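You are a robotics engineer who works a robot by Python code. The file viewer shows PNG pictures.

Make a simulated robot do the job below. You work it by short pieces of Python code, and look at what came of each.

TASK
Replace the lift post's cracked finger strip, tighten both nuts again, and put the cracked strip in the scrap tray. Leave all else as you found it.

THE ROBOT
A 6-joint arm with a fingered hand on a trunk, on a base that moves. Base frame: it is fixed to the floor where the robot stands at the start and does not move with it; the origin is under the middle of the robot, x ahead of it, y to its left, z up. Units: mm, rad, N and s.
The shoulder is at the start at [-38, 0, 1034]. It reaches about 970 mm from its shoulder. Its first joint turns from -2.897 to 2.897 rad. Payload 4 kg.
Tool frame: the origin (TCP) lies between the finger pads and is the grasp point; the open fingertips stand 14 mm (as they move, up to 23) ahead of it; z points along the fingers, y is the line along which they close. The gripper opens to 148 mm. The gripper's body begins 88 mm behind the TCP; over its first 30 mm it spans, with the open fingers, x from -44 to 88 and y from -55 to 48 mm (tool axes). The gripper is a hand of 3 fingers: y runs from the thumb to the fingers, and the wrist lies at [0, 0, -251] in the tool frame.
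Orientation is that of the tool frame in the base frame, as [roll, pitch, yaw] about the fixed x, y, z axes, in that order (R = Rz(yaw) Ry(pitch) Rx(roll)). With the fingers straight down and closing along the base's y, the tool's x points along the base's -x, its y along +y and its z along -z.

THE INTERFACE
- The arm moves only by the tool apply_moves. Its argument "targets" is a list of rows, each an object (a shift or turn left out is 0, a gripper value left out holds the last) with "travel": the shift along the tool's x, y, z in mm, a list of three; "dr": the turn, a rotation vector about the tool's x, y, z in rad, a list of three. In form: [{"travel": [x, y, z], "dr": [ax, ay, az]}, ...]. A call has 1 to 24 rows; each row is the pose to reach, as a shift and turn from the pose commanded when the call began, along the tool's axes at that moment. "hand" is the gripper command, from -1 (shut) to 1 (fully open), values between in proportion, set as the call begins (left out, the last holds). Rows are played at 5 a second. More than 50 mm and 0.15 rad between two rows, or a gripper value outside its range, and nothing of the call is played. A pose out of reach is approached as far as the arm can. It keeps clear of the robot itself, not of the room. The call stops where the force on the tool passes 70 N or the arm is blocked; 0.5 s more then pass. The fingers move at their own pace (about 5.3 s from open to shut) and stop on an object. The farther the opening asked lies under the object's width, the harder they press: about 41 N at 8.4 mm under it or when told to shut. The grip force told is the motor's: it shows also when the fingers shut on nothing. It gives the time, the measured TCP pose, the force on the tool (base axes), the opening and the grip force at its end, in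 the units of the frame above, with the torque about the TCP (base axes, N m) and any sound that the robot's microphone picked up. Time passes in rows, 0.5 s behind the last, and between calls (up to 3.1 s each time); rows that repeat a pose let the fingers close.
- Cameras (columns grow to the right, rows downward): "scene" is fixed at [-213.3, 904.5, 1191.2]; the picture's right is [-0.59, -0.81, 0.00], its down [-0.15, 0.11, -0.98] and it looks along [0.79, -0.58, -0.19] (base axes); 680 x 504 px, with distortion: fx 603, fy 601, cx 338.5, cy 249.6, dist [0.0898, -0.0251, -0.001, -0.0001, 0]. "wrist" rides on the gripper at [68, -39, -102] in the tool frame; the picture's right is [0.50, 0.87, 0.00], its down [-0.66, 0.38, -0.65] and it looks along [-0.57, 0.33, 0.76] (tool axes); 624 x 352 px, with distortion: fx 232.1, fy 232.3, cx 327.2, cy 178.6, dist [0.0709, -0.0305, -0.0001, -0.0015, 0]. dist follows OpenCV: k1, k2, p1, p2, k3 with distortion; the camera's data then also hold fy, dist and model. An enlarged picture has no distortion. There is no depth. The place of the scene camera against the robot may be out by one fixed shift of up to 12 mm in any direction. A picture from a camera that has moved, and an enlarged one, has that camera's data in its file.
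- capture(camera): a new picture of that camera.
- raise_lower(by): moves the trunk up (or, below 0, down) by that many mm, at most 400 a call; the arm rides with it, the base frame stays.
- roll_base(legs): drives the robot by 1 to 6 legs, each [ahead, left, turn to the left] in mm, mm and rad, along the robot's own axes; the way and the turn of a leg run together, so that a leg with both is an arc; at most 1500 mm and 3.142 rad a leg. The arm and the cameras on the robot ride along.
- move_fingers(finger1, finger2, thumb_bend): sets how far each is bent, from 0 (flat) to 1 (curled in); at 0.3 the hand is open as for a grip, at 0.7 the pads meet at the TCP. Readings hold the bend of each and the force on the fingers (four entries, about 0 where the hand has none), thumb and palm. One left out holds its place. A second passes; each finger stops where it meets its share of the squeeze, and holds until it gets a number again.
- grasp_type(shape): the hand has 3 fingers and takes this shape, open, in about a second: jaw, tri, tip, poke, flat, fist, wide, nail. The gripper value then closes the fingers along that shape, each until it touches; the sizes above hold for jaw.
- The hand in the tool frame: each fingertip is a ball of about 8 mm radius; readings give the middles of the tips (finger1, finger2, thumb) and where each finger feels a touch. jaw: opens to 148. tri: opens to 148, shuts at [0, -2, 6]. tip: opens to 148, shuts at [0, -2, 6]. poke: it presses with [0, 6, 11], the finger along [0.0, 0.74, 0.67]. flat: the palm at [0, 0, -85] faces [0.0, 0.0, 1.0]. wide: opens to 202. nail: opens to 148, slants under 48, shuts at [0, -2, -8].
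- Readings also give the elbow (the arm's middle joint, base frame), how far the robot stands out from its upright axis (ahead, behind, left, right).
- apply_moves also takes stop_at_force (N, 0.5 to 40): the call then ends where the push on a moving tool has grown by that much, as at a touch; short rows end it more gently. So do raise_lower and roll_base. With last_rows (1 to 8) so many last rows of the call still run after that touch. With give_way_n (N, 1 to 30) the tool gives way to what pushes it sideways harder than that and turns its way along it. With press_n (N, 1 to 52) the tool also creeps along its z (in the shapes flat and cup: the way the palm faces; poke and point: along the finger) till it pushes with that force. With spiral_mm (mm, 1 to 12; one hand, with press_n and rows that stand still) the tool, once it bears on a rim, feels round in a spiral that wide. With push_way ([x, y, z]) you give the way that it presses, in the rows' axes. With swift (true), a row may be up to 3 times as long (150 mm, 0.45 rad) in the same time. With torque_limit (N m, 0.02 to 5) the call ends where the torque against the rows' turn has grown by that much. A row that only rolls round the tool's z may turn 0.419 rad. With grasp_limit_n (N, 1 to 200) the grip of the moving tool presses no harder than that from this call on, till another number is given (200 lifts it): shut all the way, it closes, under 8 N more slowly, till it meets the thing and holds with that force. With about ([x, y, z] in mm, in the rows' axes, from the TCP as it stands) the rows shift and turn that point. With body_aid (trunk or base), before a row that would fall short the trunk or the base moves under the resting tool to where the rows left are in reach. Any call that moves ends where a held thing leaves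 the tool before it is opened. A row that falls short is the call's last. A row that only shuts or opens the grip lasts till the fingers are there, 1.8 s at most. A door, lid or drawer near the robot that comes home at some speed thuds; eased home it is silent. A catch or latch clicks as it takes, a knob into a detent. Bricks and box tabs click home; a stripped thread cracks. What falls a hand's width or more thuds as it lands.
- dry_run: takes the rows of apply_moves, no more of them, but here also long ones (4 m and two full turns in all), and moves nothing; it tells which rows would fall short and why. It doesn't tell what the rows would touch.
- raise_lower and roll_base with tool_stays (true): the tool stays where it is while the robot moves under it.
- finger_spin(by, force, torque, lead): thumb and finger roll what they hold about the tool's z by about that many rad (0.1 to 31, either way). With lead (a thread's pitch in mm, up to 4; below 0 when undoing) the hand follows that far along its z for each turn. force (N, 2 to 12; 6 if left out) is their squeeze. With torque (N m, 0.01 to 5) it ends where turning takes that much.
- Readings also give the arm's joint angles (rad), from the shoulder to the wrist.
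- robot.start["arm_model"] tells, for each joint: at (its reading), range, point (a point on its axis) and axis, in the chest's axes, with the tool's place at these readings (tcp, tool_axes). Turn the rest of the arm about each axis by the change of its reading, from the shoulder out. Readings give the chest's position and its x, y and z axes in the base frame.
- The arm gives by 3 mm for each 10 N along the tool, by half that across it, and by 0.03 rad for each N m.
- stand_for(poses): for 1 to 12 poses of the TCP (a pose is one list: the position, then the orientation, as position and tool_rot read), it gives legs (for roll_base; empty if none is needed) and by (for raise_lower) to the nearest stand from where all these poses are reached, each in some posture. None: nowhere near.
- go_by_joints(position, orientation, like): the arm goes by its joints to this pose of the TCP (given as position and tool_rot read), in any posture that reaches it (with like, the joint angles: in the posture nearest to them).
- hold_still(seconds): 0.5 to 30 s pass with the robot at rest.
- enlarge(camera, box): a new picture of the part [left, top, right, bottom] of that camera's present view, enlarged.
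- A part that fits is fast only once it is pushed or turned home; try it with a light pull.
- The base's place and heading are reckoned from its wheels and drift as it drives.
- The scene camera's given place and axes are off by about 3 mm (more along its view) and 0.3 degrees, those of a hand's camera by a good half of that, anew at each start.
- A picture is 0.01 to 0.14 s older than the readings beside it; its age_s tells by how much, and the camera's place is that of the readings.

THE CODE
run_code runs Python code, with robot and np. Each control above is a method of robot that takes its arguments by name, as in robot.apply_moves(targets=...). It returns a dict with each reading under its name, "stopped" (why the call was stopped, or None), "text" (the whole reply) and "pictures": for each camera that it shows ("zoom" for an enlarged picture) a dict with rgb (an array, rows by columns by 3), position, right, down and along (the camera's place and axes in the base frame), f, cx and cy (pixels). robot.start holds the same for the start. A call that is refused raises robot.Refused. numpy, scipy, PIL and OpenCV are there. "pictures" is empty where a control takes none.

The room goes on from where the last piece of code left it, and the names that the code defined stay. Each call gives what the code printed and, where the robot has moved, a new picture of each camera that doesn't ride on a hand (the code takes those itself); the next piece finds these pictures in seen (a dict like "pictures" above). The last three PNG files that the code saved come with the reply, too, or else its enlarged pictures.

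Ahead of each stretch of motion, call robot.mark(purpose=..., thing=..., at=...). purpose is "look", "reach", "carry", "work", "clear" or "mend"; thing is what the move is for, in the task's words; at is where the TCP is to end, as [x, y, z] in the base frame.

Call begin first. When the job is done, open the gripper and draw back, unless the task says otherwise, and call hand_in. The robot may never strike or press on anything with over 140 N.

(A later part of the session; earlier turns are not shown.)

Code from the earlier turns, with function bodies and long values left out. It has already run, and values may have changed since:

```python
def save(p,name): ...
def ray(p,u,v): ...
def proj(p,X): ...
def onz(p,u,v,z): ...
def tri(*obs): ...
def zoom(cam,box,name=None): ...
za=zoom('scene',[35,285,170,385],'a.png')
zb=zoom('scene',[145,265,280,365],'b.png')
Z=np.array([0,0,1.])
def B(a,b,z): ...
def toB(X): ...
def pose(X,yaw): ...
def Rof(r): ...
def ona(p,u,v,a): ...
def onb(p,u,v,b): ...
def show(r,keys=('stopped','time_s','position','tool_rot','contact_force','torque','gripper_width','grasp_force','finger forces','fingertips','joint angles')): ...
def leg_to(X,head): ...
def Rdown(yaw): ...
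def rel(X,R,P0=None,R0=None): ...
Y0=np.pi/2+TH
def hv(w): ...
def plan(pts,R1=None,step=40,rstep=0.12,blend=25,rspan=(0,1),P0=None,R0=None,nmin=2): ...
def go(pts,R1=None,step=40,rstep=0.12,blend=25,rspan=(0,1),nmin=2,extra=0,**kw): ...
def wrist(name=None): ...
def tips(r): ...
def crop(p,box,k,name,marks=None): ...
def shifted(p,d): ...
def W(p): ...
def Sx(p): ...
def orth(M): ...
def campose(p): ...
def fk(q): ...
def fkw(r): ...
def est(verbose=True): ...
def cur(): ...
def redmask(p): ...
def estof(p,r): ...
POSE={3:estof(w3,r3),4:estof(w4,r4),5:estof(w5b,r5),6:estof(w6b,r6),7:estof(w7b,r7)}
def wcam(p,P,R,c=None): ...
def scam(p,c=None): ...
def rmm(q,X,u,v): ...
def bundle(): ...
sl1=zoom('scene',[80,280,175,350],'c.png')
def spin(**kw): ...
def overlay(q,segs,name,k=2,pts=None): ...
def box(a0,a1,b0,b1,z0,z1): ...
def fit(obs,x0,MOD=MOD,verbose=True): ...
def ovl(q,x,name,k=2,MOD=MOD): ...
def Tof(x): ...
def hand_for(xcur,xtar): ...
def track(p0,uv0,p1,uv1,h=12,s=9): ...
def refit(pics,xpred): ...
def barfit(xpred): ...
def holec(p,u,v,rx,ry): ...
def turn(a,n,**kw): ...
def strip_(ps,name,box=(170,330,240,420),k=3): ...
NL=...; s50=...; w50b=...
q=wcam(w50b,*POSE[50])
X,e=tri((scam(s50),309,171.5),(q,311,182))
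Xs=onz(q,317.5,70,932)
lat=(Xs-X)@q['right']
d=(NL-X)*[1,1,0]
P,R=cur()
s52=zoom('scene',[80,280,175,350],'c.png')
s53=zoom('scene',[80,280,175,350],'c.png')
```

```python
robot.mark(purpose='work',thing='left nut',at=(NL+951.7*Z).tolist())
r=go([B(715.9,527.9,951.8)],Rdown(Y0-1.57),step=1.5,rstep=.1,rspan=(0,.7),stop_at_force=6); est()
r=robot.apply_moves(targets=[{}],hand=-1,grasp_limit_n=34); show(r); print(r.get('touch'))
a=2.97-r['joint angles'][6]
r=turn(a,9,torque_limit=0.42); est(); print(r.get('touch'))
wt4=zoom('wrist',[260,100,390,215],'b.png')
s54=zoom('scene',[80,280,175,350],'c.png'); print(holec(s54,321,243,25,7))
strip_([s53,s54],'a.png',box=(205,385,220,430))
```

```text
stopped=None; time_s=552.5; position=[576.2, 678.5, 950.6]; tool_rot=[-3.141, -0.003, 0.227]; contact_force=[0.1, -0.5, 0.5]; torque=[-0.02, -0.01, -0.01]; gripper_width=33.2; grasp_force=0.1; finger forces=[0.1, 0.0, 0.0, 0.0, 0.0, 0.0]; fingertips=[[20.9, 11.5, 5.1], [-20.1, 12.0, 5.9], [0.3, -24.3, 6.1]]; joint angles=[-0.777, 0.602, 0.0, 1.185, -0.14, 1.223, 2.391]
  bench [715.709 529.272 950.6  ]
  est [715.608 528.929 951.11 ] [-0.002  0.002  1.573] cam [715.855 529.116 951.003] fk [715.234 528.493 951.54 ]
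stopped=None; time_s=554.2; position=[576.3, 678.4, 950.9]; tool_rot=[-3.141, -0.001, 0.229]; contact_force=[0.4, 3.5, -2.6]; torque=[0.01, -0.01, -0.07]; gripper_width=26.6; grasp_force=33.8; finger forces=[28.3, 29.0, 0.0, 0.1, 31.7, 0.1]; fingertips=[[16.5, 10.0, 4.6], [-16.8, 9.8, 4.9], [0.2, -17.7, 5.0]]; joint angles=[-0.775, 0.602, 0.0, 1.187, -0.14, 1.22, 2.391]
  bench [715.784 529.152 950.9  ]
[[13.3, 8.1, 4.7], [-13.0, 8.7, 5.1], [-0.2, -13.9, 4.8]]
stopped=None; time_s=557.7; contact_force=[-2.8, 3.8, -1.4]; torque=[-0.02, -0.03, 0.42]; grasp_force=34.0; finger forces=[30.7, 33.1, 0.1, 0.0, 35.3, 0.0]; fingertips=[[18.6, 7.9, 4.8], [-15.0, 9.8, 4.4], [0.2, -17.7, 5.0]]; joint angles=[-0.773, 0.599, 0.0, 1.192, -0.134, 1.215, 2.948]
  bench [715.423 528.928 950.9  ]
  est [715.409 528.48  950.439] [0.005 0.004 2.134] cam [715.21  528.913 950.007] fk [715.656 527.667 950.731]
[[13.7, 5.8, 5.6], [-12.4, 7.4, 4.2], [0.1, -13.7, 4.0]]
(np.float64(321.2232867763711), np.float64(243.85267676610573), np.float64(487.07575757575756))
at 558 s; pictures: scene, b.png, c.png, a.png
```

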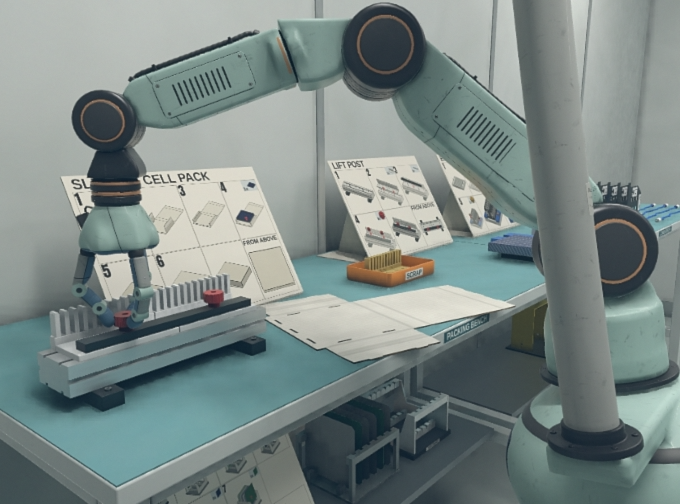

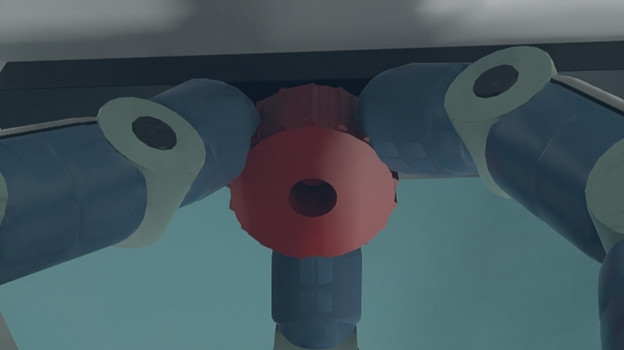

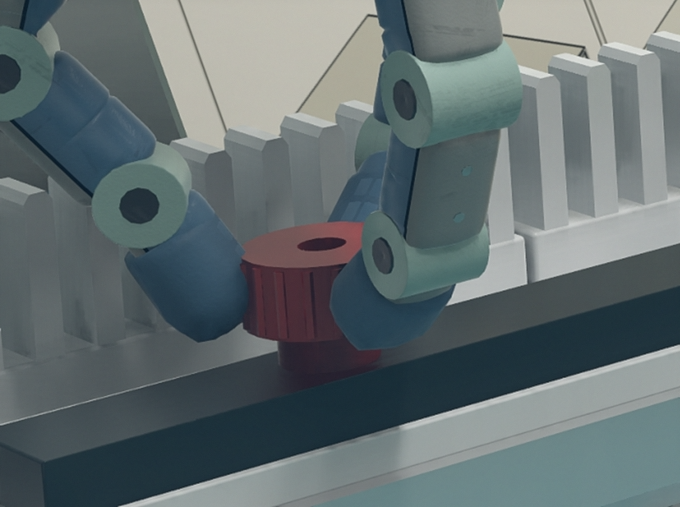

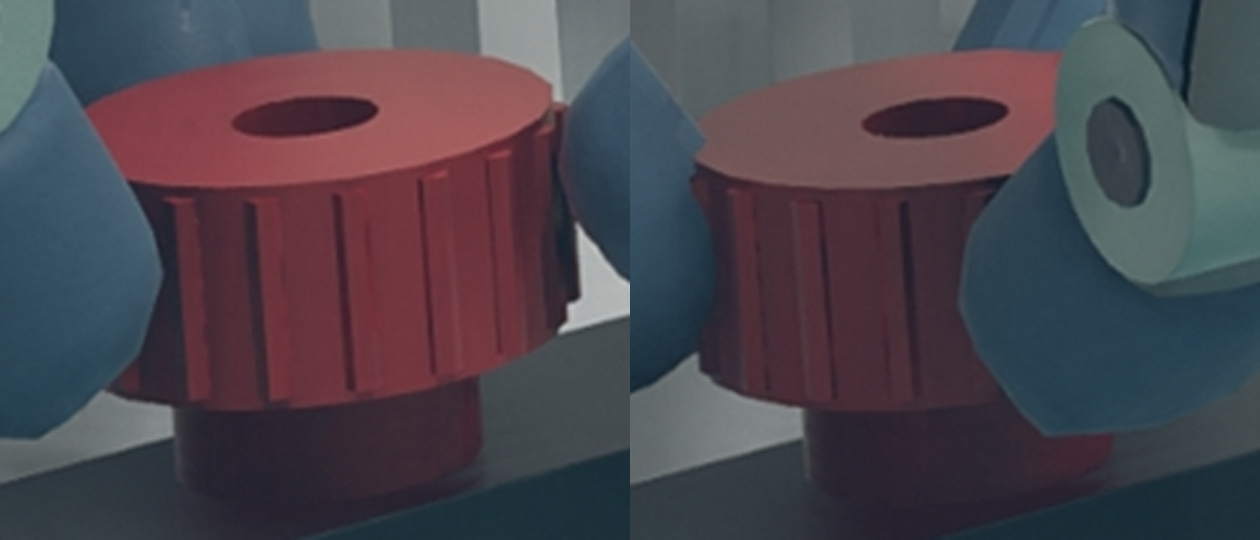

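```python
P,R=cur(); E=B(610,440,1090)
robot.mark(purpose='clear',thing='left nut',at=E.tolist())
show(robot.apply_moves(targets=[{}],hand=hv(44)))
P,R=cur()
r=go([P+32*Z],step=16)
P,R=cur()
r=go([P+40*Z,E],Rdown(Y0-1.2),step=30,blend=30,hand=1,grasp_limit_n=200); est()
zaf=zoom('scene',[35,285,170,385],'a.png'); zbf=zoom('scene',[145,265,280,365],'b.png')
print('L',holec(za,448,145.5,17,5),holec(zaf,448,145.5,17,5)); print('R',holec(zb,342,135.5,14.5,4),holec(zbf,342,135.5,14.5,4))
zf=zoom('scene',[335,230,525,320],'c.png')
```

```text
stopped=None; time_s=559.7; position=[576.1, 678.1, 950.8]; tool_rot=[-3.137, 0.002, -0.349]; contact_force=[-0.7, -0.3, -0.1]; torque=[0.01, -0.01, -0.02]; gripper_width=43.0; grasp_force=0.1; finger forces=[0.0, 0.1, 0.0, 0.0, 0.1, 0.0]; fingertips=[[25.8, 15.0, 6.2], [-26.5, 14.6, 5.3], [-0.2, -29.7, 5.6]]; joint angles=[-0.773, 0.6, 0.0, 1.19, -0.134, 1.216, 2.965]
  bench [715.521 528.905 950.8  ]
stopped=None; time_s=560.8; position=[577.8, 677.6, 984.0]; tool_rot=[-3.137, 0.002, -0.351]; contact_force=[1.0, -0.1, 0.0]; torque=[0.01, -0.04, 0.02]; gripper_width=43.0; grasp_force=0.1; finger forces=[0.0, 0.0, 0.1, 0.0, 0.0, 0.1]; fingertips=[[25.8, 15.0, 6.2], [-26.5, 14.6, 5.3], [-0.2, -29.7, 5.6]]; joint angles=[-0.78, 0.578, 0.0, 1.136, -0.133, 1.293, 2.962]
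  bench [717.062 528.031 984.   ]
stopped=None; time_s=563.2; position=[494.5, 569.4, 1091.0]; tool_rot=[3.137, -0.005, 0.603]; contact_force=[0.2, -0.1, 0.0]; torque=[0.03, -0.01, 0.01]; gripper_width=147.6; grasp_force=0.1; finger forces=[0.1, 0.0, 0.1, 0.0, 0.0, 0.0]; fingertips=[[71.2, 41.1, 5.2], [-71.0, 41.2, 6.1], [-0.4, -81.5, 6.2]]; joint angles=[-0.843, 0.138, 0.0, 1.538, -0.147, 1.342, 2.068]
  bench [ 611.288  441.671 1091.   ]
  est [ 610.459  440.63  1091.057] [-0.006  0.002  1.197] cam [ 610.039  440.05  1091.536] fk [ 610.526  440.78  1090.475]
L (np.float64(447.2797435683956), np.float64(145.24552493547583), np.float64(240.22)) (np.float64(446.96301056840906), np.float64(145.59376441895722), np.float64(243.3850267379679))
R (np.float64(342.02393427006433), np.float64(135.08883067397), np.float64(163.06796116504853)) (np.float64(341.73175606171935), np.float64(135.3305510653931), np.float64(162.02380952380952))
at 563 s; pictures: scene, a.png, b.png, c.png
```

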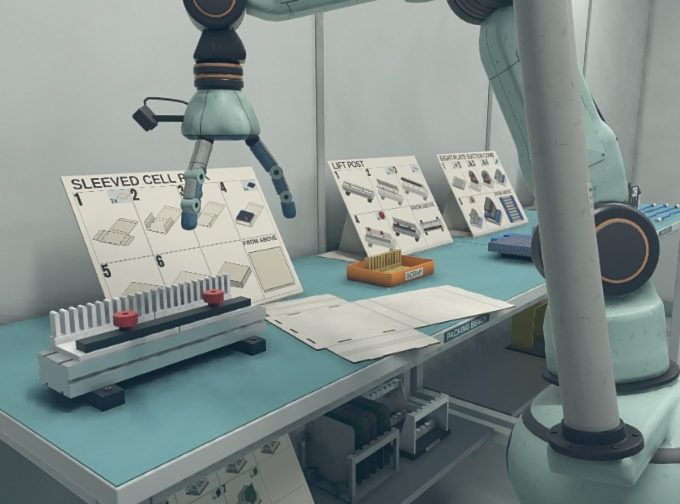

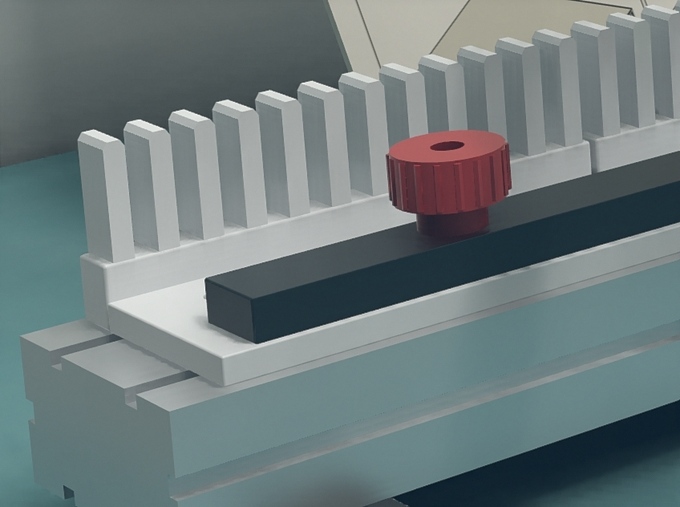

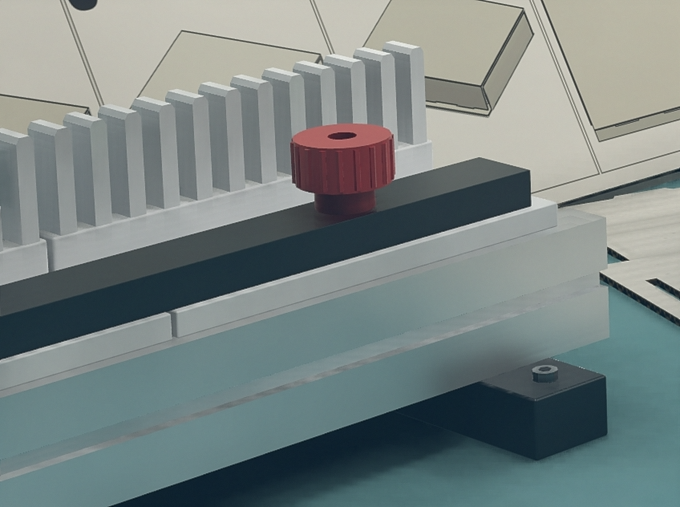

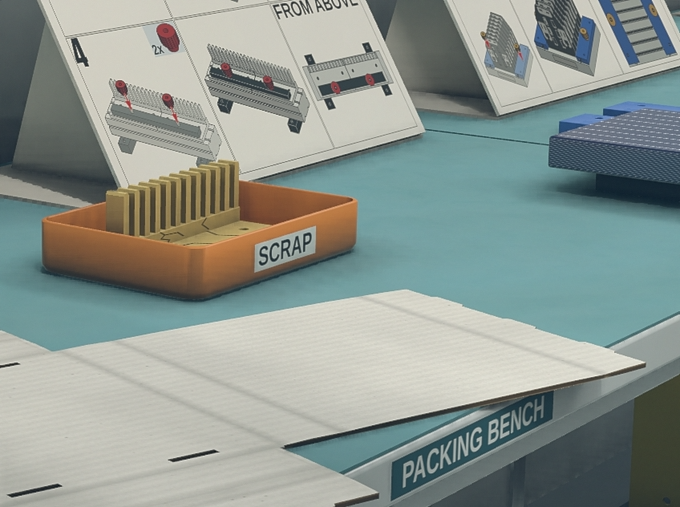

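Request:
hand_in()

```text
Handed in.
```

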